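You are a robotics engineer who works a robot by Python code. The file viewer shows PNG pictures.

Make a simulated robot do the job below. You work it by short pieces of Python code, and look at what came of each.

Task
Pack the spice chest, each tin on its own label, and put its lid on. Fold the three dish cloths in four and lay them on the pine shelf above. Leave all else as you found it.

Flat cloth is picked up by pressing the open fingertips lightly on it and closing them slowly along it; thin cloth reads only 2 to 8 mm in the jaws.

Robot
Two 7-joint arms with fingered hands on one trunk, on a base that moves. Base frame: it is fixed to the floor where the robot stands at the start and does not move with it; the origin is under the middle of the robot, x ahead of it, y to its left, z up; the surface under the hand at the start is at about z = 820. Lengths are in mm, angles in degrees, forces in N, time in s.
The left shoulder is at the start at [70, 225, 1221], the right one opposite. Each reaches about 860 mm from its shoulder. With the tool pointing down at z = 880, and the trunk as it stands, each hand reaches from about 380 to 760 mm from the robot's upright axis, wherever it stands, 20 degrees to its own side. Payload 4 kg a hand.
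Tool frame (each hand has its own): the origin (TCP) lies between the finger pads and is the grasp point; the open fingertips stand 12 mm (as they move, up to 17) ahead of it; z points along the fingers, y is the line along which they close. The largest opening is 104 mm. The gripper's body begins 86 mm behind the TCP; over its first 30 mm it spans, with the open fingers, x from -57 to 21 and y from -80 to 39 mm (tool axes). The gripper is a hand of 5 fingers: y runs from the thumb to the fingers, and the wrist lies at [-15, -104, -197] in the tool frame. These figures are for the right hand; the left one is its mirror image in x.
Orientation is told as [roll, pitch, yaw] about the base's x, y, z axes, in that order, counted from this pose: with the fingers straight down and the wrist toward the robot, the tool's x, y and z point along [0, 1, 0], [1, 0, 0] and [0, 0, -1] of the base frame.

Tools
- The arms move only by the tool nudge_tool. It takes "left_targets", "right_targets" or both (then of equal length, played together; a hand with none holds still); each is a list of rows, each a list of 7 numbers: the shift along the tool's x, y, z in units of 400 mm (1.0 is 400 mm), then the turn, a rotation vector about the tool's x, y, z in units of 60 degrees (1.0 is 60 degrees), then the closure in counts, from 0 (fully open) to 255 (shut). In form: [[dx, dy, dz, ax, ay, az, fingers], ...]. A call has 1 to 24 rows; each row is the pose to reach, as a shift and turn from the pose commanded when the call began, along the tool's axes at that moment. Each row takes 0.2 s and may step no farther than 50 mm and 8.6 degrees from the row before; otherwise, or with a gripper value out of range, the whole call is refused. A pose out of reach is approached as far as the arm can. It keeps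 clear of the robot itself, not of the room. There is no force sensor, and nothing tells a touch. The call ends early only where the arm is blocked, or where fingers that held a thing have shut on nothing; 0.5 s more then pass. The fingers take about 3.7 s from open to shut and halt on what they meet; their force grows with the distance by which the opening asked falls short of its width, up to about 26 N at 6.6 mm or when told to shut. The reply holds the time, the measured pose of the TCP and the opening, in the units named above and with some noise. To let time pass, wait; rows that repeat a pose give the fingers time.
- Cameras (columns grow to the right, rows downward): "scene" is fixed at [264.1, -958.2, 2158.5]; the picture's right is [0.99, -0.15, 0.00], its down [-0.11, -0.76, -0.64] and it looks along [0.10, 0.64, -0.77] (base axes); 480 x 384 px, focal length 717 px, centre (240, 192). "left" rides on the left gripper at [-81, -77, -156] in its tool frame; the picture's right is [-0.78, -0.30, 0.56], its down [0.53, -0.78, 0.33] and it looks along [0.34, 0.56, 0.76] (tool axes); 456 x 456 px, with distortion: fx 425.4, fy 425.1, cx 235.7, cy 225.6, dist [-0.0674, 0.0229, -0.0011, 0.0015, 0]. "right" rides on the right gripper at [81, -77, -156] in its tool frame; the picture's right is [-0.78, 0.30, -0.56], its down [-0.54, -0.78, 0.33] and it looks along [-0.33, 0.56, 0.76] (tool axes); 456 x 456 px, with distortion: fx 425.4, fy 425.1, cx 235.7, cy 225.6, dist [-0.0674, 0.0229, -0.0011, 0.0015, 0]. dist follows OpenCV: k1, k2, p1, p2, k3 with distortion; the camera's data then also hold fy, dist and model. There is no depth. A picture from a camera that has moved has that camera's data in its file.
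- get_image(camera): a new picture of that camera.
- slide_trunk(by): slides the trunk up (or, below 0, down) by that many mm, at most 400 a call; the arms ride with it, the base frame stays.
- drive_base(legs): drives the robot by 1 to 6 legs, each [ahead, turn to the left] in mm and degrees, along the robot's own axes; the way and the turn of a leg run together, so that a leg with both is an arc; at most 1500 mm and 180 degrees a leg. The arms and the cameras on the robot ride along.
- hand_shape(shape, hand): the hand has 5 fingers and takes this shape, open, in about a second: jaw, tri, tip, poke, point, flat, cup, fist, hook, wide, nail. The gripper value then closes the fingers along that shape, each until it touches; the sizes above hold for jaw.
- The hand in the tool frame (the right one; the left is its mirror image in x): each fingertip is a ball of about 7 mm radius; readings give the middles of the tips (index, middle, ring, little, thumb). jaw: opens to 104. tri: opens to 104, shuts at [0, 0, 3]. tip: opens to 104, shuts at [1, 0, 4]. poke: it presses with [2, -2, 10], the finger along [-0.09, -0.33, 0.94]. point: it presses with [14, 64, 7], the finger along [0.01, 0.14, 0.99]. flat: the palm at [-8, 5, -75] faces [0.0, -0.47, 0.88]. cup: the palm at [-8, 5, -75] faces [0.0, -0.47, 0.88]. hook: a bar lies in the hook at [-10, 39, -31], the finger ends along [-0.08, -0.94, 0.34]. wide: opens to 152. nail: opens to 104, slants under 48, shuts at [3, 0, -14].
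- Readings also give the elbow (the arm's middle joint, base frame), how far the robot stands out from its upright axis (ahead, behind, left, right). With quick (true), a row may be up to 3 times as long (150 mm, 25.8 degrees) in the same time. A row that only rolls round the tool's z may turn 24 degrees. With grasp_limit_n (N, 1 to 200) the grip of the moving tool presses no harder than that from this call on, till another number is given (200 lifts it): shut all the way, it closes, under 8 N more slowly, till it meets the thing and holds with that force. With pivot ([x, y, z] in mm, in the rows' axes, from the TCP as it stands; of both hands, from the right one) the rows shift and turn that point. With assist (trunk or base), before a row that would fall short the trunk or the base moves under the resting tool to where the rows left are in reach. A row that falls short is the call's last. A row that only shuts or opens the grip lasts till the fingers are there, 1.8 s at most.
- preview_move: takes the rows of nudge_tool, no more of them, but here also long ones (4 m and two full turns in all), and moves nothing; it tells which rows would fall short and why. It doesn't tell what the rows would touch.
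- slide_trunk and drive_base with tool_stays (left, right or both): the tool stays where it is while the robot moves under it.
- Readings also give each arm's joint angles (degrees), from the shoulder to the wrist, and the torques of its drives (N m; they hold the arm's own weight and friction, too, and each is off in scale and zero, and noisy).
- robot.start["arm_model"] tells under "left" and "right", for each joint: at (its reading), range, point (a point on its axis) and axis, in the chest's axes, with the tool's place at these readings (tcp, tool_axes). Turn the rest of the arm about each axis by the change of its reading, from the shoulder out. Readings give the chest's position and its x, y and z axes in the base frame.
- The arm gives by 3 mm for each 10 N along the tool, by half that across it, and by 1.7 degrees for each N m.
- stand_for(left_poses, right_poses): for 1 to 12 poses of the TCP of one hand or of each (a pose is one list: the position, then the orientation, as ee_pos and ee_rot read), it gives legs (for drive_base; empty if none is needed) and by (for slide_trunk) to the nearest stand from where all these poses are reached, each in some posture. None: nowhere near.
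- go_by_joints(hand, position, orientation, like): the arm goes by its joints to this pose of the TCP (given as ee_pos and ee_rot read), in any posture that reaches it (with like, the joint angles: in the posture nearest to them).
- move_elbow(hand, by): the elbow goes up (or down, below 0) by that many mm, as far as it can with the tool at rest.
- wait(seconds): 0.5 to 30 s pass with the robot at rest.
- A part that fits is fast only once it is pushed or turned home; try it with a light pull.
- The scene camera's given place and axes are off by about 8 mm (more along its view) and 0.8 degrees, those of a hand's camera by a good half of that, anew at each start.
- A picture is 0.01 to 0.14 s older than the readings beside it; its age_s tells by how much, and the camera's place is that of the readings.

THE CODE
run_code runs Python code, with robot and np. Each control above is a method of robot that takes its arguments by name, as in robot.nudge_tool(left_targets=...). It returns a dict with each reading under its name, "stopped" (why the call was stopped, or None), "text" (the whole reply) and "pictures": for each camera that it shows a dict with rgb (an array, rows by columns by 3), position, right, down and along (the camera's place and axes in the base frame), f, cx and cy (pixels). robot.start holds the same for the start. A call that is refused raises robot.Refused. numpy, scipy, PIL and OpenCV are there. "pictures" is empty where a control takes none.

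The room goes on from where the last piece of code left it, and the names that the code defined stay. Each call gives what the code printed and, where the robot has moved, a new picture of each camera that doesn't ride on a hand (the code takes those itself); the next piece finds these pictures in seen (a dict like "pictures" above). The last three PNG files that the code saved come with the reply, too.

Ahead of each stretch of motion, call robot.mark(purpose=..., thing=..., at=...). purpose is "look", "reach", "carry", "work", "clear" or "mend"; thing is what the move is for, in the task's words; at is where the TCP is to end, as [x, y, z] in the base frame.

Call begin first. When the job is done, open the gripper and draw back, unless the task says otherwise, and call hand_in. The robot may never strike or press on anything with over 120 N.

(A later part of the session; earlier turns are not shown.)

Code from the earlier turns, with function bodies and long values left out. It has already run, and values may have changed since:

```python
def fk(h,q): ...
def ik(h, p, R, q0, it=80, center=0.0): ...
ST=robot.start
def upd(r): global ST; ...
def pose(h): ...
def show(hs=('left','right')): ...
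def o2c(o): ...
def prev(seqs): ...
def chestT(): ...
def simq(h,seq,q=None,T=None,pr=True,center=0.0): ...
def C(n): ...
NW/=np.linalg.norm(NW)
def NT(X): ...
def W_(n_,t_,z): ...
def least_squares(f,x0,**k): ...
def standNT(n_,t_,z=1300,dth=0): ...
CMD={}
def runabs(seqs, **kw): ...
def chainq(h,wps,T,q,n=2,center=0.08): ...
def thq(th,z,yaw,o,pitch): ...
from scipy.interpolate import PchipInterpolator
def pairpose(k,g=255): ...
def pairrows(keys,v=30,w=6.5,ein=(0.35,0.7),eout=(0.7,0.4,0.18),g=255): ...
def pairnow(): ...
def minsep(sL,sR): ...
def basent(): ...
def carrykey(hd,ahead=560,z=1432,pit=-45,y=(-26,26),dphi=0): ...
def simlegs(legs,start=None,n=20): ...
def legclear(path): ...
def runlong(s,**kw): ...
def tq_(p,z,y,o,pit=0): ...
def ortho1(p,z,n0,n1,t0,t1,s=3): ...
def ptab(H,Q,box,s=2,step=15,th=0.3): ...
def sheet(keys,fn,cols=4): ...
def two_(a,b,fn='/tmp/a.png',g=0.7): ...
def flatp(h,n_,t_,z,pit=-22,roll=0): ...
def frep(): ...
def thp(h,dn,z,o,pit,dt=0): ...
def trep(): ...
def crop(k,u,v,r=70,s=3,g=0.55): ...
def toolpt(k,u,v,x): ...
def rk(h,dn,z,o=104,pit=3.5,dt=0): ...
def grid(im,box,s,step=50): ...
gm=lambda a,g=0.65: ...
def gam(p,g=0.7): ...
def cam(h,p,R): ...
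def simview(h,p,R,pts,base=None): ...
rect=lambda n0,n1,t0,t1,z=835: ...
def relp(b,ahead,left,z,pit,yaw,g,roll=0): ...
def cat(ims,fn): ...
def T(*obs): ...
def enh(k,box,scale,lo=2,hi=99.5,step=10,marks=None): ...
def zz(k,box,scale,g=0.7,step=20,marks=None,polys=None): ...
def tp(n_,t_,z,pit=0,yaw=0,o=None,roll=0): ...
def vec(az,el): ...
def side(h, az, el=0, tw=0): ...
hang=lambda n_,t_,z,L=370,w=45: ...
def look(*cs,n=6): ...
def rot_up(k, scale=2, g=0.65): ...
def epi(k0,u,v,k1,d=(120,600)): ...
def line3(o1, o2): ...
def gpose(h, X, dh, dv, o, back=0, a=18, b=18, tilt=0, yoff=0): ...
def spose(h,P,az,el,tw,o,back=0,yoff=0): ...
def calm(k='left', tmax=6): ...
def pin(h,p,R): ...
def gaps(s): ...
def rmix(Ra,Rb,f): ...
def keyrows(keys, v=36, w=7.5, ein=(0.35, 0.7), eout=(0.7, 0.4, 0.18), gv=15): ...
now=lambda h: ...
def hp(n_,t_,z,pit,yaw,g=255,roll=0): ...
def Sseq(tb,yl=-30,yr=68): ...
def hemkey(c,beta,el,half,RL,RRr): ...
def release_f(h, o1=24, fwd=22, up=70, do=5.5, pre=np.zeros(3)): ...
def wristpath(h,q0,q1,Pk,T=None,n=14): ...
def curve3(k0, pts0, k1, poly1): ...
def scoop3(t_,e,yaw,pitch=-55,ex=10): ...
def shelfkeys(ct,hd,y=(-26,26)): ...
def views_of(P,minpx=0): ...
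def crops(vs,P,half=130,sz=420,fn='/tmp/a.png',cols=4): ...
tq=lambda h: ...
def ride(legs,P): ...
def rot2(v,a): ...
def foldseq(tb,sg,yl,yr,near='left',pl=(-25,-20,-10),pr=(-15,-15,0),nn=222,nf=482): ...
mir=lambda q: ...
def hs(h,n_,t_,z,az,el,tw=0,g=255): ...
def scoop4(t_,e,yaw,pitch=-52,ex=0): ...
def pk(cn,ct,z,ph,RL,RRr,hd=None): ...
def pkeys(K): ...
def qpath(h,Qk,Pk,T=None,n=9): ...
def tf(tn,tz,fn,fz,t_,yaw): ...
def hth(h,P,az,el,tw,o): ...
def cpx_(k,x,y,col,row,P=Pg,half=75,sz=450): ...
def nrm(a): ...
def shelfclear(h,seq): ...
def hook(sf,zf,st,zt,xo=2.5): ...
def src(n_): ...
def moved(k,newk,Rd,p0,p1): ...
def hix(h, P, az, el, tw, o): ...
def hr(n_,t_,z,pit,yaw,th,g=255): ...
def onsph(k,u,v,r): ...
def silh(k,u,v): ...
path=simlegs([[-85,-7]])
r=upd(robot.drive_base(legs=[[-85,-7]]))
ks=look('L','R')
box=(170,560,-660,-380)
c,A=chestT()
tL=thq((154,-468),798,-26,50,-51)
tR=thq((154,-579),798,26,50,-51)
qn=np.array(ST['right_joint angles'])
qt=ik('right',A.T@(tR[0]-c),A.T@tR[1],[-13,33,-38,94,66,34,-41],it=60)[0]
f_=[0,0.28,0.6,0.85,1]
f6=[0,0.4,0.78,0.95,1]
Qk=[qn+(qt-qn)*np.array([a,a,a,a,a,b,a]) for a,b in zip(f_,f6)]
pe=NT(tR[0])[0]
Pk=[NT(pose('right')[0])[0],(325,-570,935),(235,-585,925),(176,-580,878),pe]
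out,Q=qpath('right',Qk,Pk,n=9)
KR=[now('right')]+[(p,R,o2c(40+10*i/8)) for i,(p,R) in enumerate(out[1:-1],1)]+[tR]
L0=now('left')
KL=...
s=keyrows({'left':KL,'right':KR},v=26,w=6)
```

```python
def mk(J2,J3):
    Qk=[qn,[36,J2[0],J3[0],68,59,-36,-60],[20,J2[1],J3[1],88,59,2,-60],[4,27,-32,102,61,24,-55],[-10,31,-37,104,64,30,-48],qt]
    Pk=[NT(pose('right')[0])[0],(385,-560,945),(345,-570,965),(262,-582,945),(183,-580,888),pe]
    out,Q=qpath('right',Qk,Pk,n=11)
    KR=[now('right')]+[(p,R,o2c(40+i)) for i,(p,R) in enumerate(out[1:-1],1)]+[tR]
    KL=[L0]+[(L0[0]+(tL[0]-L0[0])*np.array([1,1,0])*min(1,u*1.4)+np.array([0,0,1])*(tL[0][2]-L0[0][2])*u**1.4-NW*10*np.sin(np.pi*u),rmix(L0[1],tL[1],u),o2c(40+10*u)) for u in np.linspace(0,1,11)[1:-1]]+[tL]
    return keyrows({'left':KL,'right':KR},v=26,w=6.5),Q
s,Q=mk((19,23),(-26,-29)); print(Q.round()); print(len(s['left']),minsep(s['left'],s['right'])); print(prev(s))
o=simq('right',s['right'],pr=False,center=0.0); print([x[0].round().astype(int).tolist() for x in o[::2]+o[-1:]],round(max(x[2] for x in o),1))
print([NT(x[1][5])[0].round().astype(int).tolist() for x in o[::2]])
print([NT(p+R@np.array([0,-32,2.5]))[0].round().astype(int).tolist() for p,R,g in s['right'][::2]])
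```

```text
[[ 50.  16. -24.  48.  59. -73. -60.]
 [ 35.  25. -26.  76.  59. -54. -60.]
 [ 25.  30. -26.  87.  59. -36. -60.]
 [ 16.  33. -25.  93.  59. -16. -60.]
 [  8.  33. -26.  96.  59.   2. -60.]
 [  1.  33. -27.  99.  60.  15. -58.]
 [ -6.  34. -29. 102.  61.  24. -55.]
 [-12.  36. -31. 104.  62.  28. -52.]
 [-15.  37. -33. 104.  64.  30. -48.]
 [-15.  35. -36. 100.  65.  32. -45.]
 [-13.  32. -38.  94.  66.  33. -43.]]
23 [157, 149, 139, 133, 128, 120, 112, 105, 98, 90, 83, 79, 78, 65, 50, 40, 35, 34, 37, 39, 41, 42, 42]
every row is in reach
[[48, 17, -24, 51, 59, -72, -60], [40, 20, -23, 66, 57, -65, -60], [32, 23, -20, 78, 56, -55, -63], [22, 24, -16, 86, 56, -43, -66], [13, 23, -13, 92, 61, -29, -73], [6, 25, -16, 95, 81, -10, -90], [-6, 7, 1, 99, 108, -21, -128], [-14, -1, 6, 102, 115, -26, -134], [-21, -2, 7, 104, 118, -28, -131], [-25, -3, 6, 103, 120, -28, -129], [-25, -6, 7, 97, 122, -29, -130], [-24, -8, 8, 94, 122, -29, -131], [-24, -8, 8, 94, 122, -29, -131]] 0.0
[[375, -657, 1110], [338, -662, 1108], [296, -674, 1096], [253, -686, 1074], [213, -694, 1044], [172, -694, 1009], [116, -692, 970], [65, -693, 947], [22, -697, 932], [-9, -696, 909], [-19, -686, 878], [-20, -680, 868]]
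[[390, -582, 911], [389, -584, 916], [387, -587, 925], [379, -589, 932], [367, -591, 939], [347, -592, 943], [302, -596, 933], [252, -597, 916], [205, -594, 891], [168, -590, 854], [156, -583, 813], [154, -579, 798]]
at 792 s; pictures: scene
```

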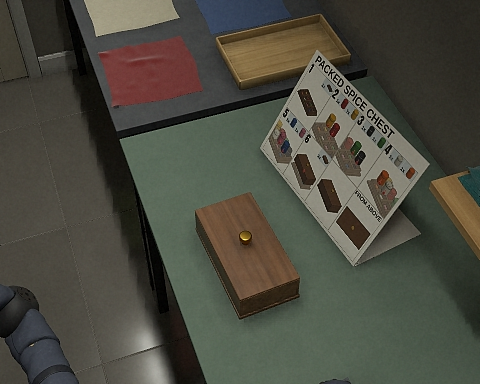

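```python
s1={h:s[h][:8] for h in s}
robot.mark(purpose='reach',thing='grey dish cloth (near end)',at=list(map(float,tR[0].round())))
r=runabs(s1); print(r['stopped']); show()
def nullv(h,q):
    t,Rc,pts,axs=fk(h,q); J=np.vstack([np.cross(axs,t-pts).T,200*axs.T]); return np.linalg.svd(J)[2][-1],J
def consistent(h,q,Wk,Pk,n=24):
    c,A=chestT(); u=np.linspace(0,1,n+1); fw=PchipInterpolator(np.linspace(0,1,len(Wk)),np.array(Wk,float)); f=PchipInterpolator(np.linspace(0,1,len(Pk)),np.array([W_(*x) for x in Pk])); out=[]; Q=[]; q=q.copy()
    for s_ in u[1:]:
        v,J=nullv(h,q); q1=q.copy(); q1[4:]=fw(s_)
        def res(x):
            qq=q1.copy(); qq[:4]=x; return np.r_[A@fk(h,qq)[0]+c-f(s_),2*(v@(qq-q)),0.3*(x-q[:4])]
        q1[:4]=least_squares(res,q[:4]).x; q=q1; t,R,_,_=fk(h,q); out.append((A@t+c,A@R)); Q.append(q)
    return out,np.array(Q)
qn=np.array(ST['right_joint angles']); p0=NT(pose('right')[0])[0]; print(p0)
out,Q=consistent('right',qn,[qn[4:],[qn[4],2,qn[6]],[qn[4],24,qn[6]+5]],[p0,(352,-572,975),(290,-580,975)],n=10); print(Q.round())
```

```text
None
left [248.1, -470.8, 897.6] [-35.4, -14.6, 47.2] open 41.2 q [39, 12, -95, 103, -24, -86, 130] elb [-48.0, -197.0, 1044.0]
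right [480.8, -479.3, 949.4] [-37.9, -23.7, 86.0] open 43.4 q [18, 23, -14, 90, 58, -36, -69] elb [107.0, -807.0, 1016.0]
base [-191.1, -549.7, 22.6] chest [-195.7, -553.0, 1301.0] t 793.6
[ 382.10063397 -561.15615966  949.4       ]
[[ 12.  20. -11.  92.  58. -27. -69.]
 [  8.  17.  -9.  94.  58. -19. -69.]
 [  5.  13.  -7.  95.  58. -11. -69.]
 [  2.   9.  -6.  96.  58.  -4. -69.]
 [  0.   7.  -7.  97.  58.   2. -69.]
 [ -2.   6.  -8.  97.  58.   7. -69.]
 [ -3.   5.  -9.  98.  58.  12. -68.]
 [ -5.   4. -10.  99.  58.  17. -67.]
 [ -8.   3. -11. 100.  58.  21. -66.]
 [-10.   2. -11. 101.  58.  24. -64.]]
at 794 s; pictures: scene
```

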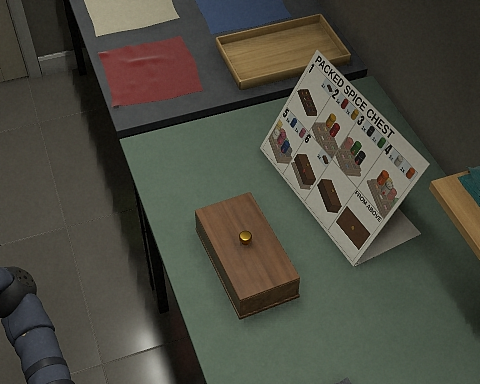

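```python
out,Q=consistent('right',qn,[qn[4:],[qn[4],-6,qn[6]],[qn[4],18,qn[6]+2]],[p0,(350,-572,968),(295,-582,962)],n=6); print(Q.round())
Re=out[-1][1]
KR=[now('right')]+[(p,R,o2c(44+0.5*i)) for i,(p,R) in enumerate(out,1)]+[(W_(228,-585,935),rmix(Re,tR[1],0.45),o2c(48)),(W_(177,-581,880),rmix(Re,tR[1],0.85),o2c(50)),tR]
L0=now('left'); U=[0.06,0.12,0.18,0.25,0.32,0.4,0.62,0.85]
KL=[L0]+[(L0[0]+(tL[0]-L0[0])*np.array([1,1,0])*min(1,u*1.25)+np.array([0,0,1])*(tL[0][2]-L0[0][2])*u**1.3-NW*6*np.sin(np.pi*u),rmix(L0[1],tL[1],u),o2c(42+8*u)) for u in U]+[tL]
s=keyrows({'left':KL,'right':KR},v=26,w=6.5); print(len(s['left']),minsep(s['left'],s['right'])); pv=prev(s); print(pv)
o=simq('right',s['right'],pr=False,center=0.0); print([x[0].round().astype(int).tolist() for x in o[::2]+o[-1:]],round(max(x[2] for x in o),1))
print([NT(x[1][5])[0].round().astype(int).tolist() for x in o[::2]])
print([NT(p+R@np.array([0,-32,2.5]))[0].round().astype(int).tolist() for p,R,g in s['right'][::2]])
print([NT(p+R@np.array([-43,0,-60]))[0].round().astype(int).tolist() for p,R,g in s['right'][::2]])
```

```text
[[ 11.  20. -11.  93.  58. -25. -69.]
 [  5.  16.  -8.  96.  58. -15. -69.]
 [  1.  10.  -6.  98.  58.  -6. -69.]
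 [ -3.   6.  -6.  99.  58.   3. -69.]
 [ -6.   5.  -8. 100.  58.  11. -68.]
 [-10.   2.  -9. 101.  58.  18. -67.]]
20 [101, 94, 83, 73, 62, 50, 38, 29, 18, 7, 27, 15, 3, 4, 14, 28, 37, 40, 41, 42]
every row is in reach
[[16, 23, -14, 90, 58, -34, -69], [10, 20, -10, 94, 58, -24, -69], [4, 15, -8, 96, 58, -14, -69], [-1, 9, -6, 98, 58, -3, -69], [-7, 5, -9, 100, 58, 12, -68], [-13, 4, -10, 104, 58, 17, -66], [-20, 10, -11, 109, 61, 13, -61], [-24, 20, -17, 109, 61, 17, -53], [-21, 27, -25, 101, 59, 24, -42], [-18, 28, -30, 96, 56, 28, -38], [-17, 28, -31, 95, 56, 28, -37]] 0.0
[[229, -690, 1054], [201, -688, 1034], [170, -676, 1010], [139, -656, 989], [96, -630, 967], [54, -625, 956], [16, -654, 954], [-13, -672, 934], [-21, -683, 896], [-20, -681, 872]]
[[375, -589, 936], [365, -589, 940], [351, -589, 943], [334, -587, 941], [302, -588, 937], [262, -589, 926], [214, -591, 907], [174, -589, 875], [156, -586, 830], [154, -580, 803]]
[[369, -591, 1018], [353, -601, 1020], [331, -611, 1019], [307, -618, 1013], [267, -623, 1002], [226, -629, 989], [189, -636, 971], [159, -638, 940], [147, -636, 894], [147, -631, 867]]
at 794 s; pictures: scene
```

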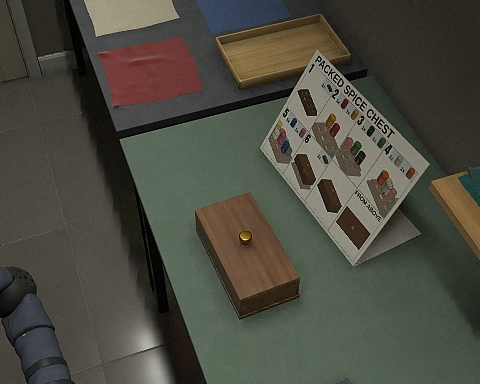

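```python
U=[0.08,0.18,0.3,0.42,0.54,0.66,0.85,0.97]; TT=[8,20,34,46,56,62,62,45]
KL=[L0]+[(W_(NT(L0[0])[0][0]+(NT(tL[0])[0][0]-NT(L0[0])[0][0])*u**2,NT(L0[0])[0][1]+dt,L0[0][2]+(tL[0][2]-L0[0][2])*u**1.5),rmix(L0[1],tL[1],u),o2c(42+8*u)) for u,dt in zip(U,TT)]+[tL]
s=keyrows({'left':KL,'right':KR},v=26,w=6.5); ms=minsep(s['left'],s['right']); print(len(s['left']),ms); pv=prev(s); print(pv)
print([NT(p+R@np.array([0,-32,2.5]))[0].round().astype(int).tolist() for p,R,g in s['left'][::2]])
print([NT(p+R@np.array([0,32,4]))[0].round().astype(int).tolist() for p,R,g in s['left'][::2]])
if min(ms)>25 and 'every row' in pv:
    r=runabs(s); print(r['stopped']); ks=look('L','R'); show(); two_(ks[0],ks[1])
```

```text
20 [102, 96, 88, 81, 75, 69, 61, 56, 54, 45, 55, 60, 60, 61, 61, 59, 53, 47, 43, 42]
every row is in reach
[[131, -527, 887], [131, -517, 883], [131, -500, 876], [133, -480, 865], [136, -458, 847], [142, -447, 829], [147, -443, 816], [151, -450, 806], [154, -462, 800], [154, -467, 798]]
[[182, -491, 903], [183, -485, 903], [184, -474, 901], [185, -462, 896], [187, -450, 885], [188, -449, 873], [190, -453, 862], [191, -465, 854], [191, -479, 848], [192, -485, 847]]
None
['L174', 'R169']
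left [259.4, -434.6, 824.0] [-0.3, -50.8, -14.8] open 48.7 q [48, 18, -120, 81, -68, -62, 135] elb [-39.0, -153.0, 1078.0]
right [276.7, -527.6, 823.9] [0.0, -51.0, 36.7] open 49.3 q [-17, 27, -30, 94, 55, 28, -36] elb [-55.0, -891.0, 1011.0]
base [-191.1, -549.7, 22.6] chest [-195.4, -552.9, 1301.2] t 798.1
at 798 s; pictures: scene, a.png
```

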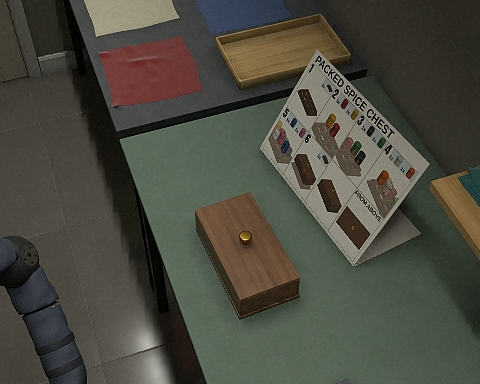

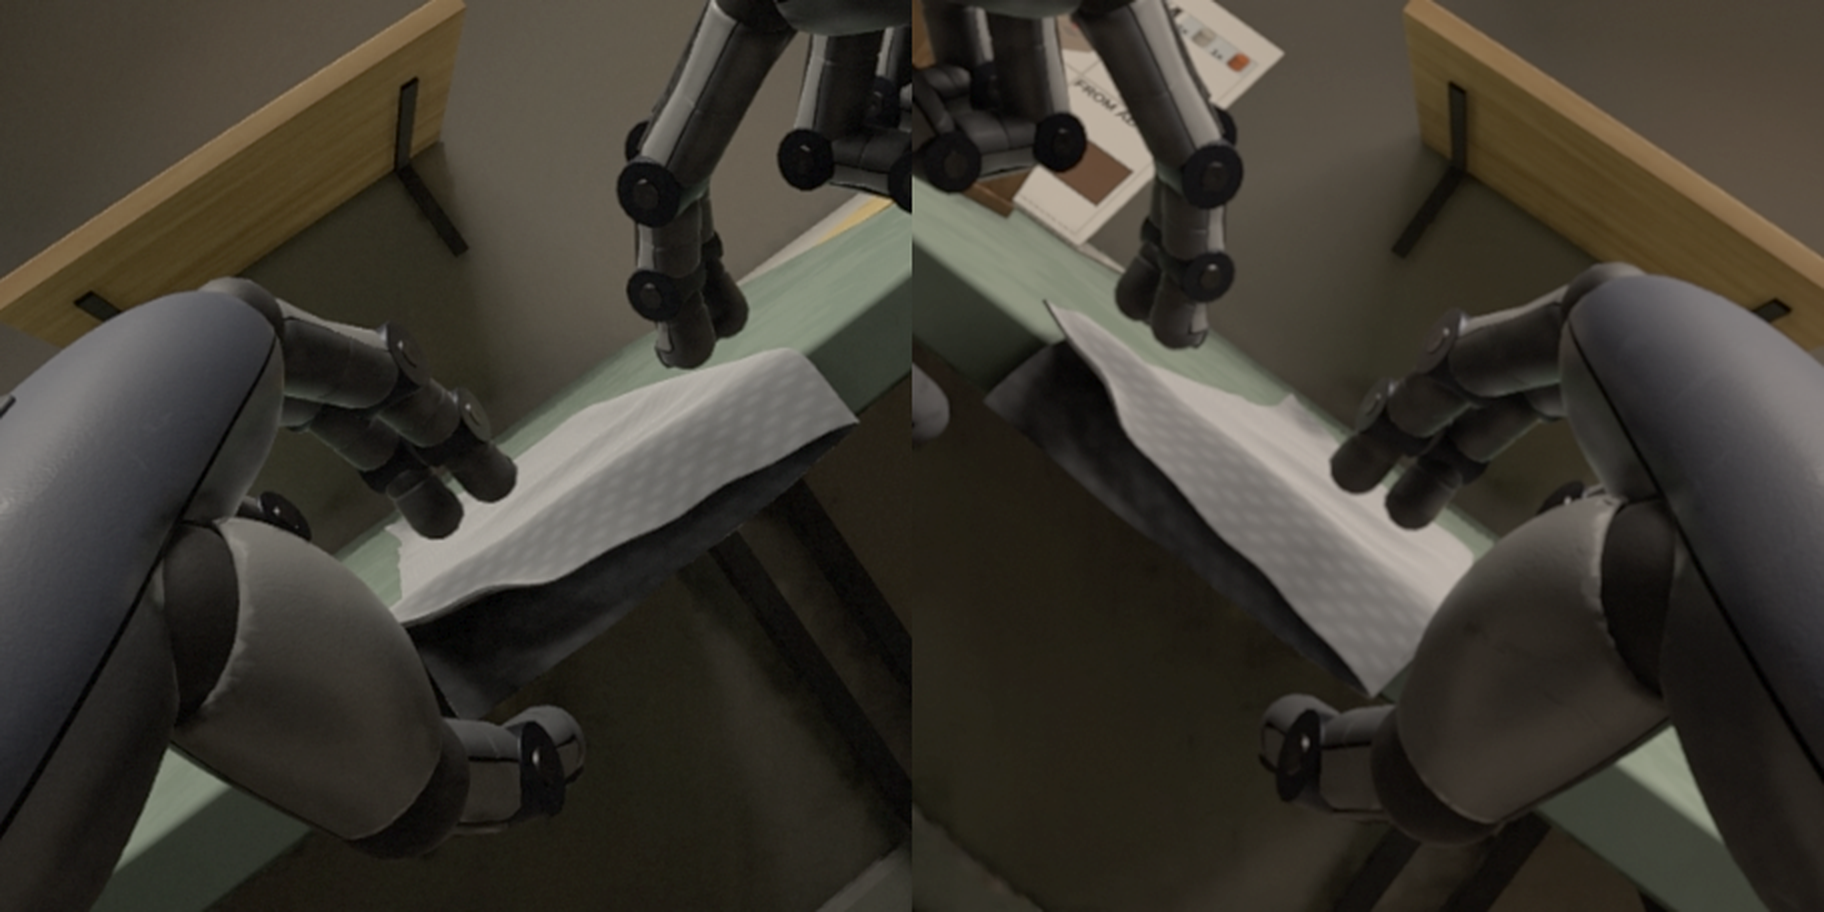

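```python
cat([zz('L174',(185,160,440,370),4,g=0.45),zz('R169',(25,135,280,360),4,g=0.45)],'/tmp/a.png')
print('crease',T(('L174',429,212),('R169',229,348)))
print('top corner',T(('L174',195,306),('R169',66,149)),' low corner',T(('L174',236,368),('R169',36,201)))
print('top edge',curve3('R169',[(66,149),(80,170),(97,195),(103,212),(130,245),(165,280),(200,316),(229,348)],'L174',[(185,305),(200,313),(225,304),(245,294),(275,292),(300,277),(340,258),(365,241),(400,226),(429,212)]))
print('low edge',curve3('R169',[(36,201),(55,220),(85,245),(120,274),(160,303),(200,333)],'L174',[(230,372),(245,357),(275,338),(320,300),(360,272),(400,240),(429,212)]))
```

```text
crease (array([ 210.7, -589.1,  794.6]), array([0.6, 0.6]))
top corner (array([ 203.3, -453.7,  831.1]), array([0.5, 0.5]))  low corner (array([ 211.3, -451.1,  792.8]), array([2.1, 2.1]))
top edge [[ 2.071e+02 -4.515e+02  8.302e+02  3.000e-01]
 [ 2.291e+02 -4.545e+02  8.219e+02  1.000e-01]
 [ 2.128e+02 -4.795e+02  8.186e+02  3.000e-01]
 [ 2.127e+02 -4.881e+02  8.130e+02  3.000e-01]
 [ 2.056e+02 -5.139e+02  8.090e+02  1.000e-01]
 [ 2.332e+02 -5.359e+02  7.985e+02  1.000e-01]
 [ 2.206e+02 -5.661e+02  7.971e+02  1.000e-01]
 [ 2.268e+02 -5.900e+02  7.905e+02  1.000e-01]]
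low edge [[ 1.011e+02 -5.127e+02  8.268e+02  0.000e+00]
 [ 1.574e+02 -4.938e+02  8.091e+02  1.000e-01]
 [ 1.922e+02 -4.981e+02  7.980e+02  0.000e+00]
 [ 2.533e+02 -5.058e+02  7.784e+02  1.000e-01]
 [ 1.808e+02 -5.490e+02  8.012e+02  1.000e-01]
 [ 2.085e+02 -5.719e+02  7.930e+02  0.000e+00]]
at 798 s; pictures: none, as the robot has not moved
```

```python
def scoop5(t_,e,yaw,pitch=-55,ex=10):
    P=[(-19,778.5,52),(-6,779,52),(-2,781.5,50),(-6,785.5,46),(-9.2,790.5,41),(-10.3,796,35),(-10.8,802,28),(-11.3,808,21),(-11.7,813,15),(-12,817.5,9.5),(-12,821,4),(-12,823,0)]
    return [thq((e+dn,t_),z,yaw,o+ex*min(1,o/35),pitch) for dn,z,o in P]
pl=[thq((163,-468),793,-26,55,-52),thq((178,-468),785,-26,59,-53),thq((192,-468),780,-26,62,-54)]
pr_=[thq((163,-578.5),793,26,54,-52),thq((178,-578),785,26,57,-53),thq((192,-577),780,26,58,-54)]
sL=pl+scoop5(-468,224,-26,ex=10); sR=pr_+scoop3(-577,224,26,ex=6)
for x in (sL,sR): x[-1]=(x[-1][0],x[-1][1],255); x+= [x[-1]]*2
print(minsep(sL,sR)); pv=prev({'left':sL[:6],'right':sR[:6]}); print(pv)
robot.mark(purpose='reach',thing='grey dish cloth (near end)',at=list(map(float,sR[-1][0].round())))
r=runabs({'left':sL,'right':sR},grasp_limit_n=14); print(r['stopped']); ks=look('L','R'); show(); two_(ks[0],ks[1])
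```

```text
[40, 39, 38, 38, 38, 39, 41, 44, 45, 48, 50, 52, 53, 55, 56, 56, 56]
every row is in reach
None
['L175', 'R170']
left [300.0, -419.3, 829.3] [-0.6, -54.9, -14.6] open 0.0 q [47, 16, -116, 72, -75, -60, 143] elb [-34.0, -163.0, 1074.0]
right [315.3, -525.3, 829.6] [0.2, -55.0, 36.5] open 0.0 q [-10, 29, -34, 88, 54, 32, -30] elb [-18.0, -885.0, 1008.0]
base [-191.1, -549.7, 22.6] chest [-195.5, -553.0, 1300.8] t 801.9
at 803 s; pictures: scene, a.png
```

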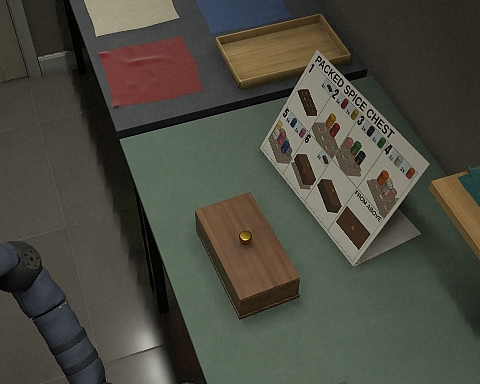

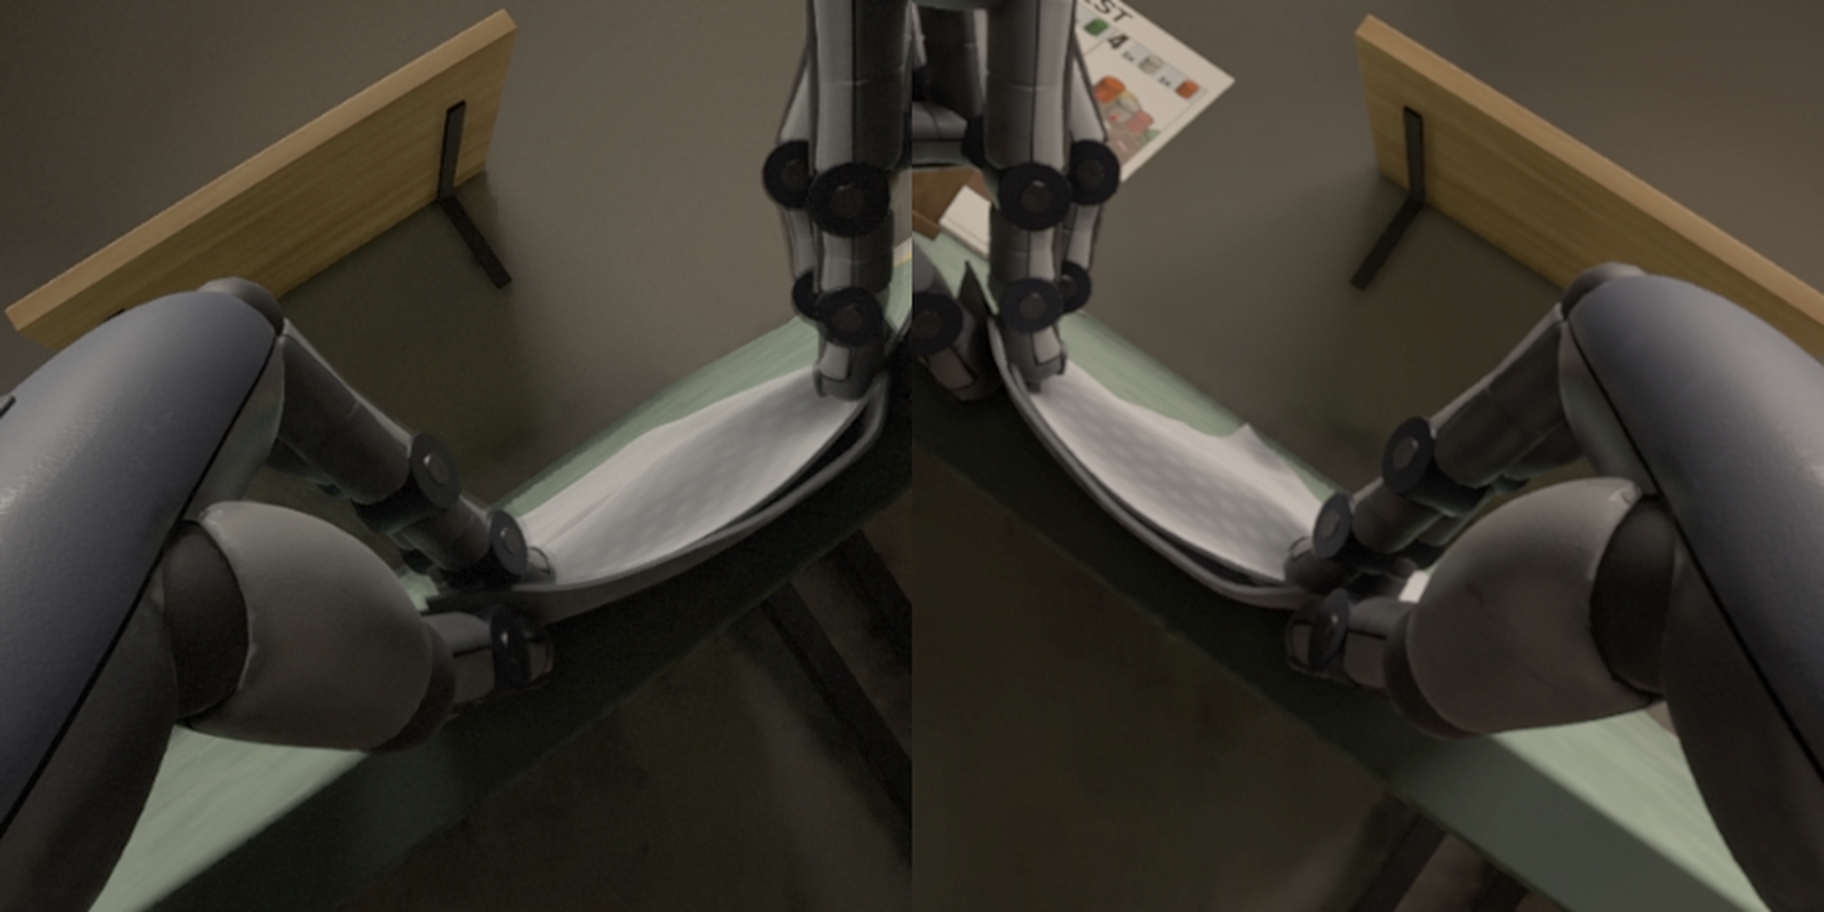

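```python
k0=pairnow(); print(np.round(k0,1)); hd=k0[4]+0.5
ck=carrykey(hd,ahead=570,z=1428); print(np.round(ck))
keys=[k0,[k0[0]+8,k0[1],865,k0[3]*0.7,hd,-52,-26,26],[k0[0]+45,k0[1]+3,960,0,hd,-47,-25,26],[k0[0]+95,k0[1]+14,1075,2,hd,-45,-23,28],[k0[0]+100,k0[1]+55,1230,6,hd,-45,-20,32],ck]
s=pairrows(keys,v=27,w=6); print(len(s['left']),min(minsep(s['left'],s['right']))); print(prev(s))
for h in ['left','right']:
    o=simq(h,s[h],pr=False,center=0.02); print([x[0].round().astype(int).tolist() for x in o[::4]+o[-1:]],round(max(x[2] for x in o),1))
```

```text
[ 215.5 -521.7  825.9   -2.7   52.5  -55.   -25.4   25.7]
[ 267. -388. 1428.   12.   53.  -45.  -14.   38.]
27 47
every row is in reach
[[42, 19, -106, 75, -80, -53, 138], [37, 25, -80, 94, -57, -32, 102], [48, 25, -77, 101, -24, -36, 78], [60, 27, -73, 107, -3, -44, 67], [70, 30, -68, 112, 15, -51, 60], [82, 34, -62, 114, 31, -58, 55], [93, 39, -58, 115, 44, -65, 52], [96, 40, -58, 115, 47, -65, 52]] 0.0
[[-11, 29, -32, 91, 56, 30, -33], [-16, 4, 1, 111, 58, -16, -54], [-3, 4, 2, 119, 30, -37, -23], [13, 12, -3, 124, 23, -53, -4], [32, 18, -10, 124, 24, -67, 9], [53, 22, -20, 121, 29, -77, 22], [75, 25, -32, 116, 37, -80, 34], [80, 28, -37, 115, 40, -78, 38]] 0.0
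at 803 s; pictures: scene
```

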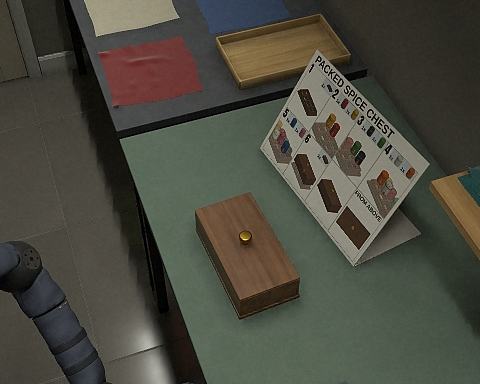

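```python
robot.mark(purpose='carry',thing='grey dish cloth',at=list(map(float,s['right'][-1][0].round())))
r=runlong(s); print(r['stopped']); calm('right',3); ks=look('L','R','S'); show(); two_(ks[0],ks[1]); print(np.round(pairnow(),1))
cat([zz(ks[2],(130,120,330,330),5,g=0.6)],'/tmp/b.png')
```

```text
None
['L176', 'R171', 'S102']
left [315.7, -279.4, 1430.0] [-0.4, -44.8, -3.2] open 0.0 q [136, 43, -109, 114, 49, -40, 79] elb [-135.0, -53.0, 1481.0]
right [358.0, -378.1, 1430.3] [0.2, -44.8, 48.3] open 0.0 q [71, 12, -22, 114, 30, -89, 23] elb [268.0, -668.0, 1213.0]
base [-191.1, -549.7, 22.6] chest [-195.5, -552.6, 1302.0] t 808.9
[ 270.6 -385.9 1426.3   12.4   52.9  -44.8  -14.    37.5]
at 809 s; pictures: scene, a.png, b.png
```

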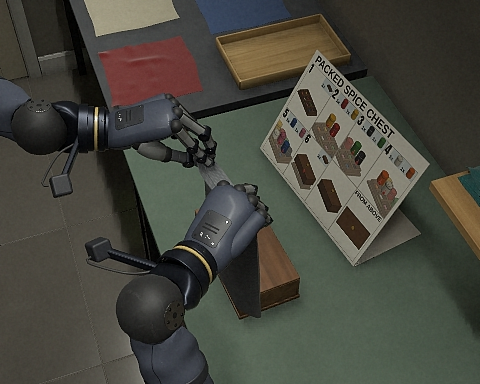

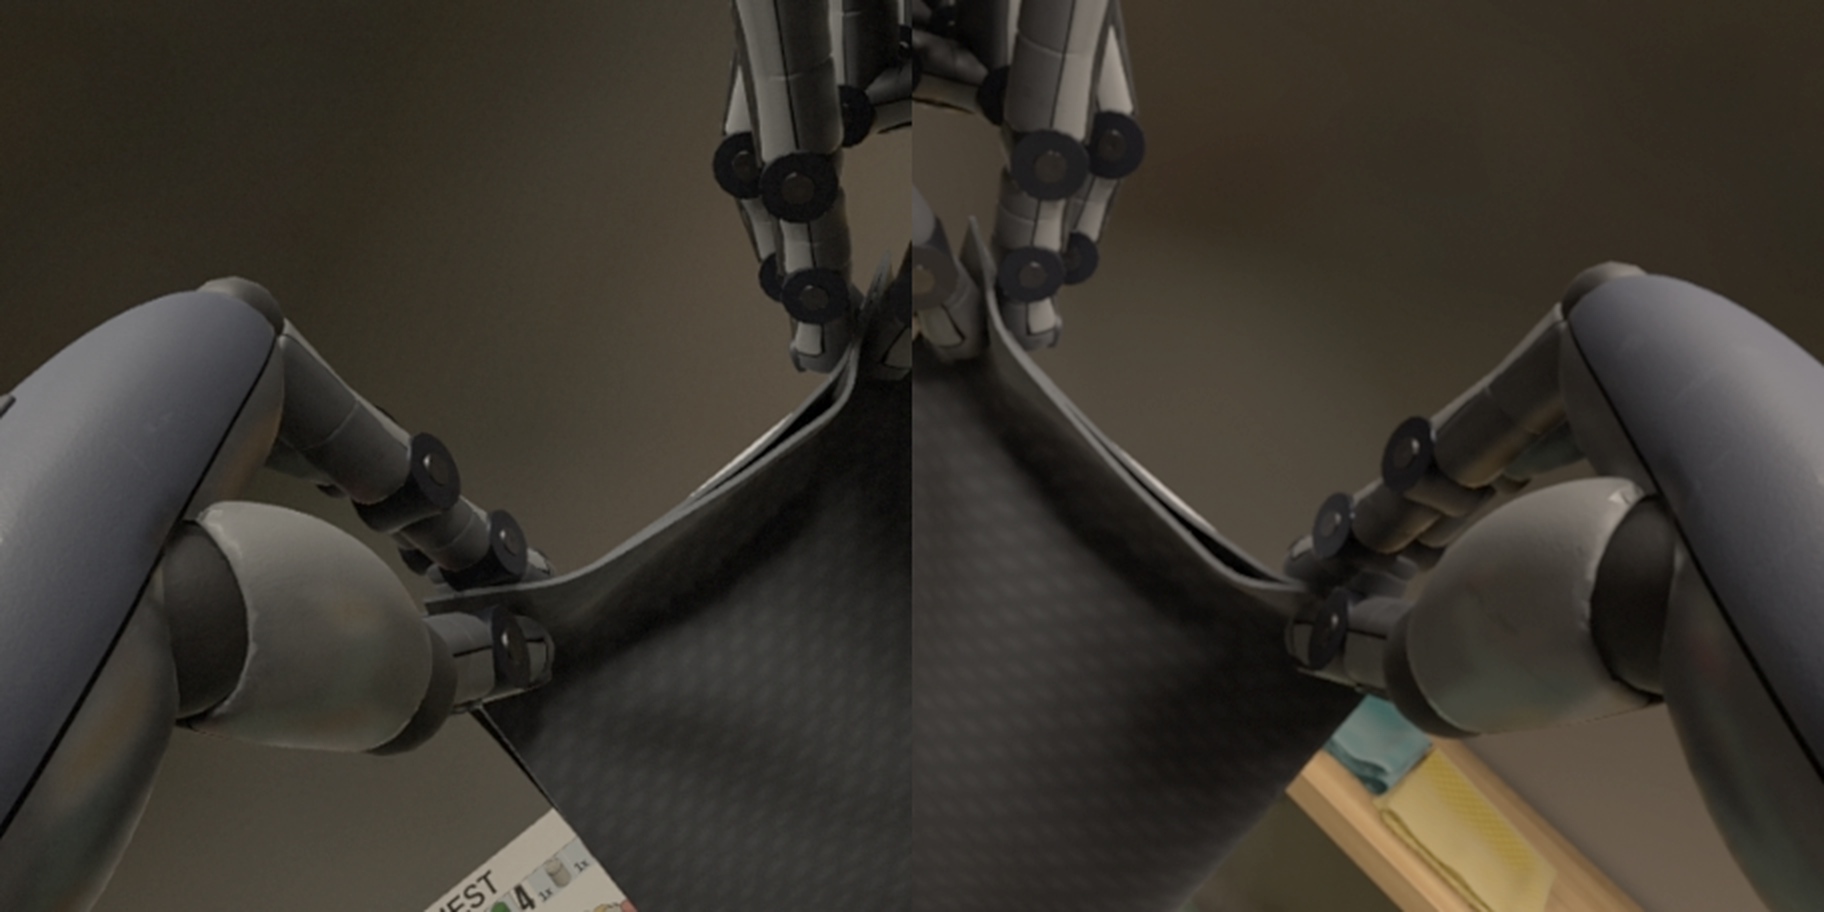

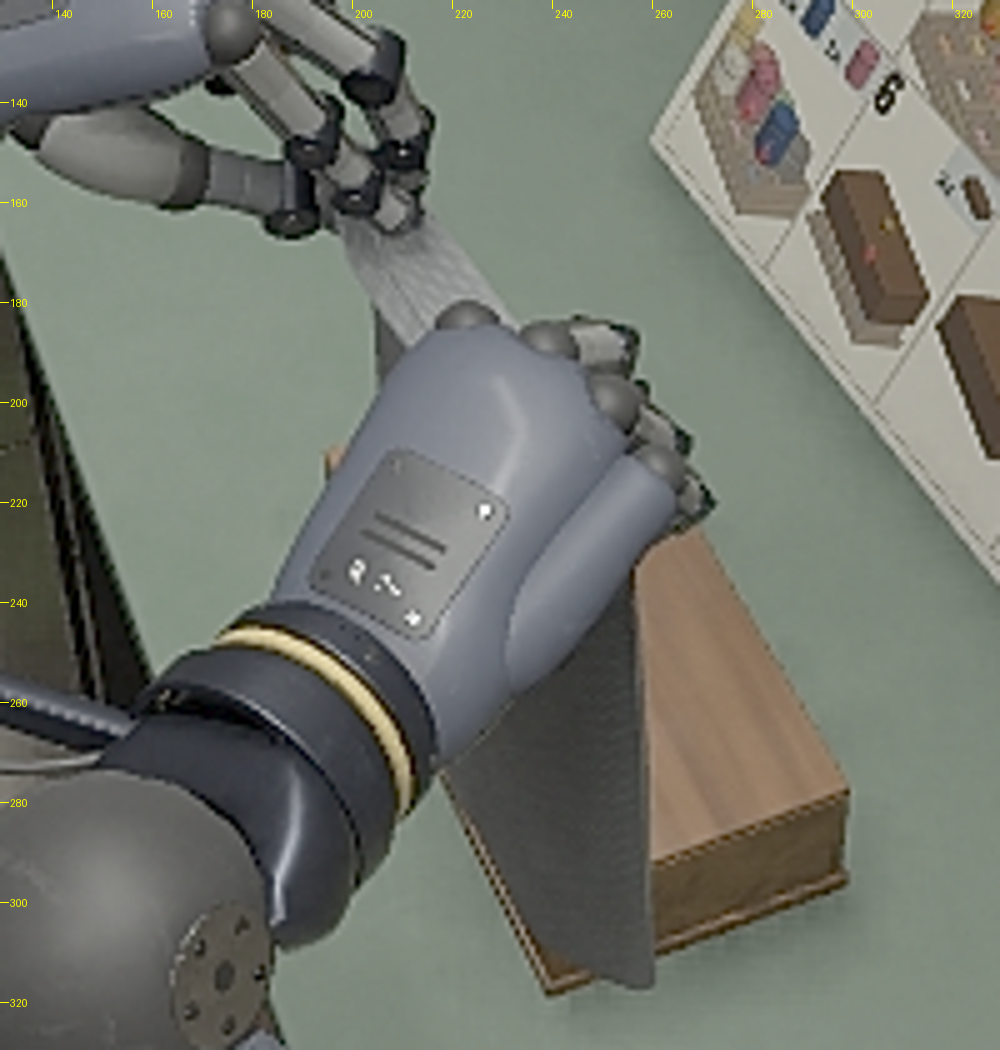

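```python
ct=-684; hd=53
def SK(ct,hd):
    K=shelfkeys(ct,hd); K[3]=(910,)+K[3][1:]; K[4]=(890,)+K[4][1:]
    return K[:5]+[(852,ct,1262,0,hd,-34,-26,26),(806,ct,1237,0,hd,-30,-26,26),(776,ct,1202,0,hd,-27,-26,26),(755,ct,1193,0,hd,-26,-26,26)]
Ks=SK(ct,hd)
for n_,t_,th in [(85,-433,-6),(85,-433,-15),(85,-433,-22),(85,-445,-15),(70,-455,-15),(95,-425,-18)]:
    Tt=standNT(n_,t_,1301,th); row=[]
    for h in ['left','right']:
        k00=[n_+570*np.cos(np.radians(th)),t_+570*np.sin(np.radians(th)),1428,th,hd,-45,th-26,th+26]
        w=[('c',pairpose(k00)[h])]+[(str(i),pairpose(k)[h]) for i,k in enumerate(Ks)]
        row.append(chainq(h,w,Tt,np.array(ST[h+'_joint angles']),n=2,center=0.03))
    print((n_,t_,th),row,legclear(np.array([[n_,t_,th]])))
print(np.round(basent(),1))
```

```text
(85, -433, -6) [(-1, '3'), (8, '3')] [574, 488, 44, 1798]
(85, -433, -15) [(28, '3'), (-41, '3')] [574, 488, 44, 1798]
(85, -433, -22) [(33, 'c'), (-97, '3')] [574, 488, 44, 1798]
(85, -445, -15) [(30, '3'), (-88, '8')] [585, 500, 34, 1810]
(70, -455, -15) [(26, '3'), (-57, '3')] [598, 513, 33, 1821]
(95, -425, -18) [(33, 'c'), (-83, '8')] [564, 478, 47, 1789]
[-291.1 -504.    11.8]
at 809 s; pictures: none, as the robot has not moved
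```

```python
def SK(ct,hd,dn=0,dy=0):
    K=[(705,1405,-45),(800,1375,-44),(878,1350,-43),(910,1325,-42),(890,1268,-38),(852,1262,-34),(806,1237,-30),(776,1202,-27),(755,1193,-26)]
    return [(n_+(dn if i>=2 else 0),ct,z,0,hd,p,-26+dy*min(1,(8-i)/4),26+dy*min(1,(8-i)/4)) for i,(n_,z,p) in enumerate(K)]
for dn,dy in [(-10,0),(-10,-4)]:
  Ks=SK(ct,hd,dn,dy)
  for n_,t_,th in [(85,-433,-6),(85,-440,-7),(85,-440,-9),(85,-440,-11),(90,-436,-8)]:
    Tt=standNT(n_,t_,1301,th); row=[]
    for h in ['left','right']:
        k00=[n_+570*np.cos(np.radians(th)),t_+570*np.sin(np.radians(th)),1428,th,hd,-45,th-26,th+26]
        w=[('c',pairpose(k00)[h])]+[(str(i),pairpose(k)[h]) for i,k in enumerate(Ks)]
        row.append(chainq(h,w,Tt,np.array(ST[h+'_joint angles']),n=2,center=0.03))
    print(dn,dy,(n_,t_,th),row,legclear(np.array([[n_,t_,th]]))[2])
b0=basent()
def resl(x):
    e=simlegs([[x[0],x[1]],[x[2],x[3]]])[-1]; return np.r_[e[0]-85,e[1]+438,3*(e[2]+8),0.05*(x[0]-130)]
x=least_squares(resl,[130,10,260,-30]).x; print(x.round(1)); P=simlegs([[x[0],x[1]],[x[2],x[3]]]); print(legclear(P))
for a,b,th in P[::5]:
    u=np.array([np.cos(np.radians(th)),np.sin(np.radians(th))]); print(np.round([a,b,th]),np.round(np.array([a,b])+585*u+75*np.array([-u[1],u[0]])))
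print([ (k,ST[k]) for k in ST if 'stands' in k or 'out' in k])
```

```text
-10 0 (85, -433, -6) [(9, '3'), (16, '3')] 44
-10 0 (85, -440, -7) [(15, '3'), (15, '3')] 38
-10 0 (85, -440, -9) [(21, '3'), (8, '3')] 38
-10 0 (85, -440, -11) [(25, '3'), (-1, '3')] 38
-10 0 (90, -436, -8) [(20, '3'), (15, '3')] 39
-10 -4 (85, -433, -6) [(8, '3'), (22, '3')] 44
-10 -4 (85, -440, -7) [(15, '3'), (21, '3')] 38
-10 -4 (85, -440, -9) [(20, '3'), (16, '3')] 38
-10 -4 (85, -440, -11) [(25, '3'), (11, '3')] 38
-10 -4 (90, -436, -8) [(19, '3'), (21, '3')] 39
[130.    9.4 256.  -29.2]
[578, 493, 40, 1802]
[-291. -504.   12.] [ 266. -311.]
[-259. -497.   14.] [ 290. -281.]
[-228. -488.   16.] [ 312. -250.]
[-197. -478.   19.] [ 332. -218.]
[-167. -467.   21.] [ 352. -186.]
[-106. -448.   14.] [ 444. -234.]
[ -43. -436.    7.] [ 530. -295.]
[  21. -433.   -1.] [ 607. -365.]
[  85. -438.   -8.] [ 675. -445.]
[("left joints allow a turn about the tool's z of", [20.0, -130.0]), ("right joints allow a turn about the tool's z of", [50.0, -200.0]), ('stands out', [600.0, 270.0, 510.0, 350.0])]
at 809 s; pictures: none, as the robot has not moved
```

```python
robot.mark(purpose='carry',thing='grey dish cloth',at=list(map(float,W_(642,-570,1428).round())))
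r=upd(robot.drive_base(legs=[[130,9.4],[256,-29.2]])); CMD.clear(); print(r['stopped'],np.round(basent(),1)); calm('right',3); ks=look('L','R','S'); show(); two_(ks[0],ks[1]); print(np.round(pairnow(),1))
box=(660,1000,-800,-400)
cat([grid(gm(ortho1(C(k),1173,*box,s=2),0.6),box,2) for k in ks[:2]],'/tmp/b.png')
```

```text
None [  79.2 -441.3   -8. ]
['L177', 'R172', 'S103']
left [733.6, -335.6, 1430.1] [-0.1, -44.9, -23.3] open 0.0 q [136, 43, -109, 114, 49, -40, 79] elb [387.0, 31.0, 1481.0]
right [738.5, -442.9, 1430.4] [0.1, -44.8, 28.4] open 0.0 q [71, 12, -21, 114, 30, -89, 23] elb [555.0, -685.0, 1213.0]
base [160.8, -418.5, 2.8] chest [159.1, -417.8, 1302.0] t 812.7
[ 651.3 -520.9 1426.4   -8.2   52.9  -44.8  -34.1   17.6]
at 813 s; pictures: scene, a.png, b.png
```

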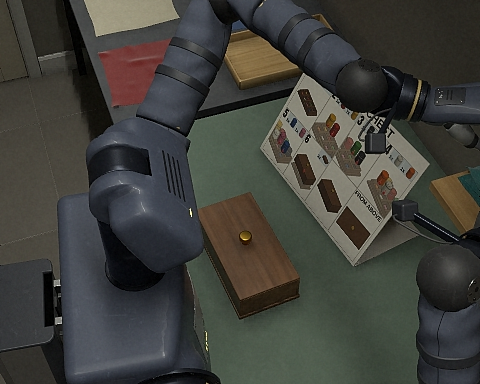

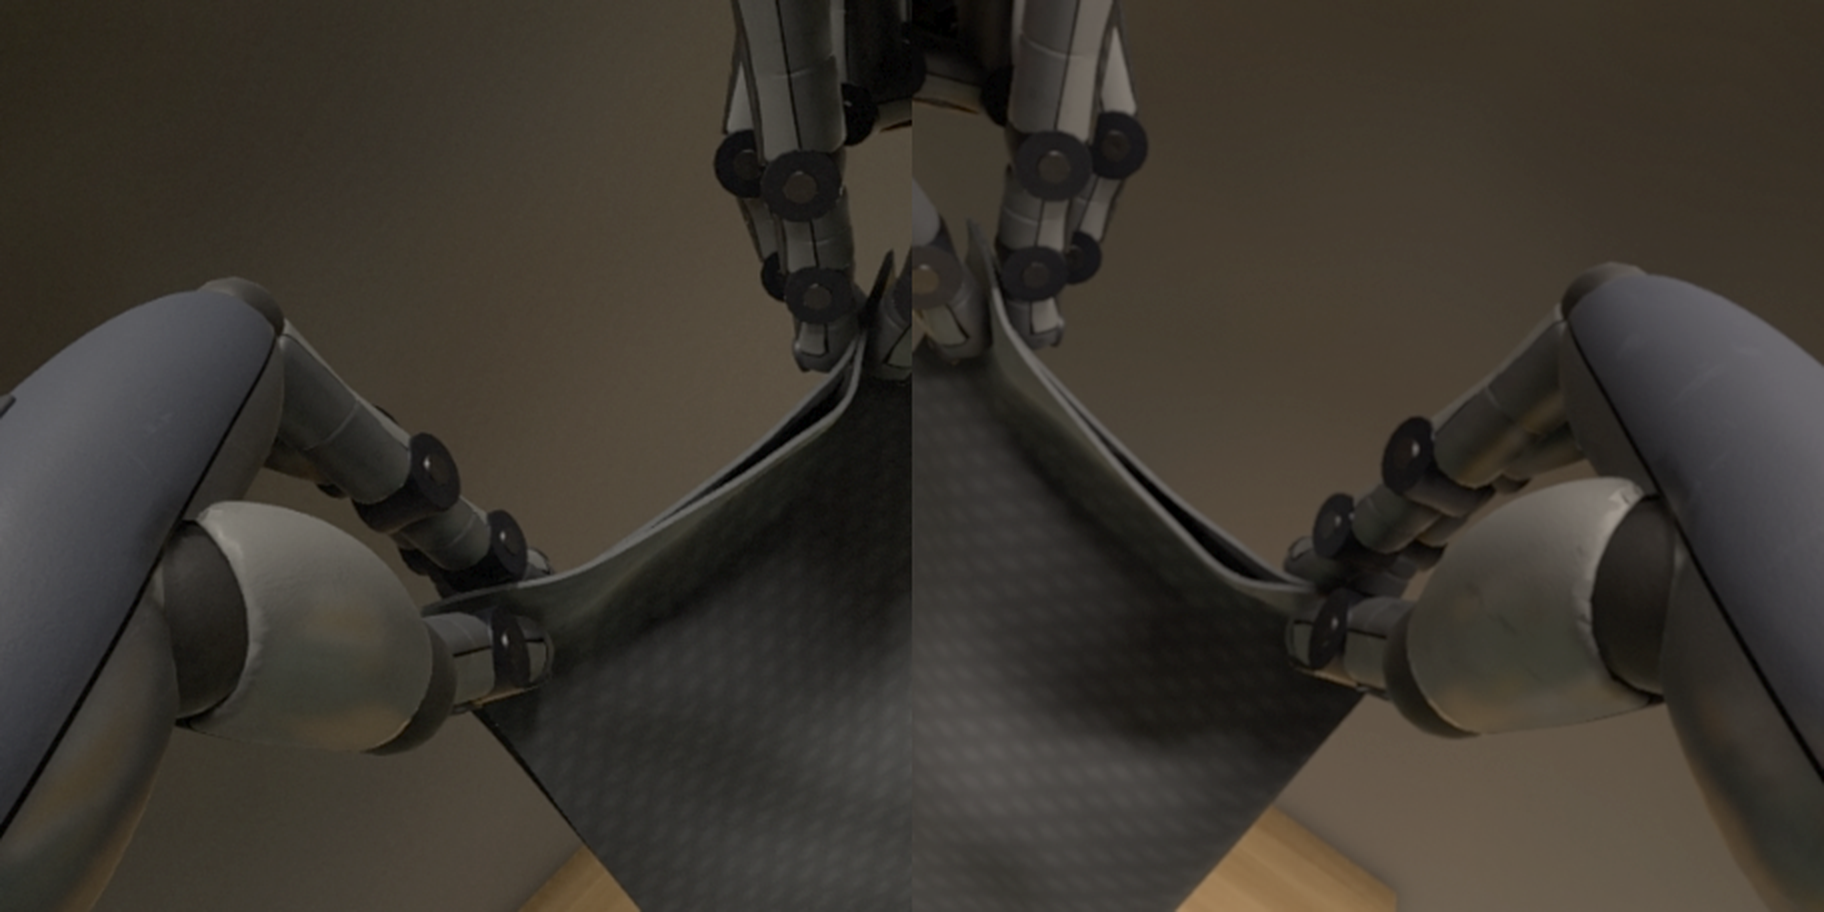

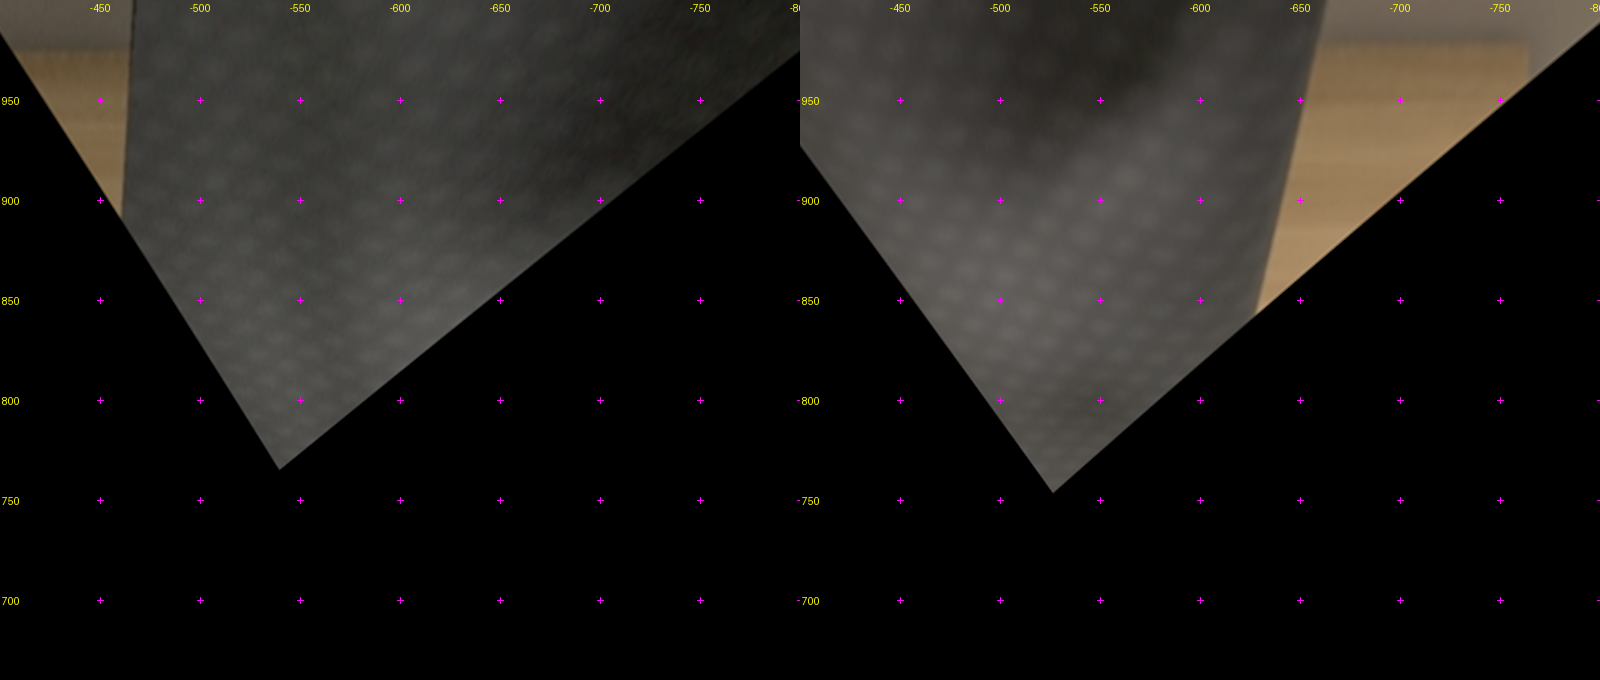

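```python
k0=pairnow(); hd=53
Ks=SK(ct,hd,-10,-2)
keys=[k0,[650,-610,1425,-3,hd,-45,-31,21],[655,ct,1422,0,hd,-45,-28,24]]
s=pairrows(keys,v=17,ein=(0.25,0.5,0.8),eout=(0.8,0.6,0.4,0.25,0.1)); print(len(s['left']),prev(s))
s2=pairrows([keys[-1]]+Ks,v=22); print(prev({h:s[h]+s2[h] for h in s})); print(shelfclear('left',s['left']+s2['left'])[::3],shelfclear('right',s['right']+s2['right'])[::3])
robot.mark(purpose='carry',thing='grey dish cloth',at=list(map(float,s['right'][-1][0].round())))
r=runabs(s); print(r['stopped']); calm('right',3); ks=look('L','R'); show(); two_(ks[0],ks[1]); print(np.round(pairnow(),1))
```

```text
14 every row is in reach
every row is in reach
[386, 389, 392, 392, 392, 373, 325, 287, 258, 220, 198, 200, 187] [412, 410, 405, 399, 396, 377, 329, 289, 259, 220, 198, 201, 188]
None
['L178', 'R173']
left [759.7, -497.0, 1425.8] [0.1, -45.2, -17.5] open 0.0 q [132, 13, -104, 97, 45, -56, 94] elb [461.0, -125.0, 1517.0]
right [780.4, -602.7, 1426.0] [0.2, -45.2, 34.6] open 0.0 q [65, 27, -2, 103, 57, -82, -1] elb [523.0, -774.0, 1196.0]
base [160.8, -418.5, 2.8] chest [159.1, -418.4, 1302.1] t 816.6
[ 6.545e+02 -6.849e+02  1.422e+03  3.000e-01  5.310e+01 -4.520e+01
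 -2.830e+01  2.380e+01]
at 817 s; pictures: scene, a.png
```

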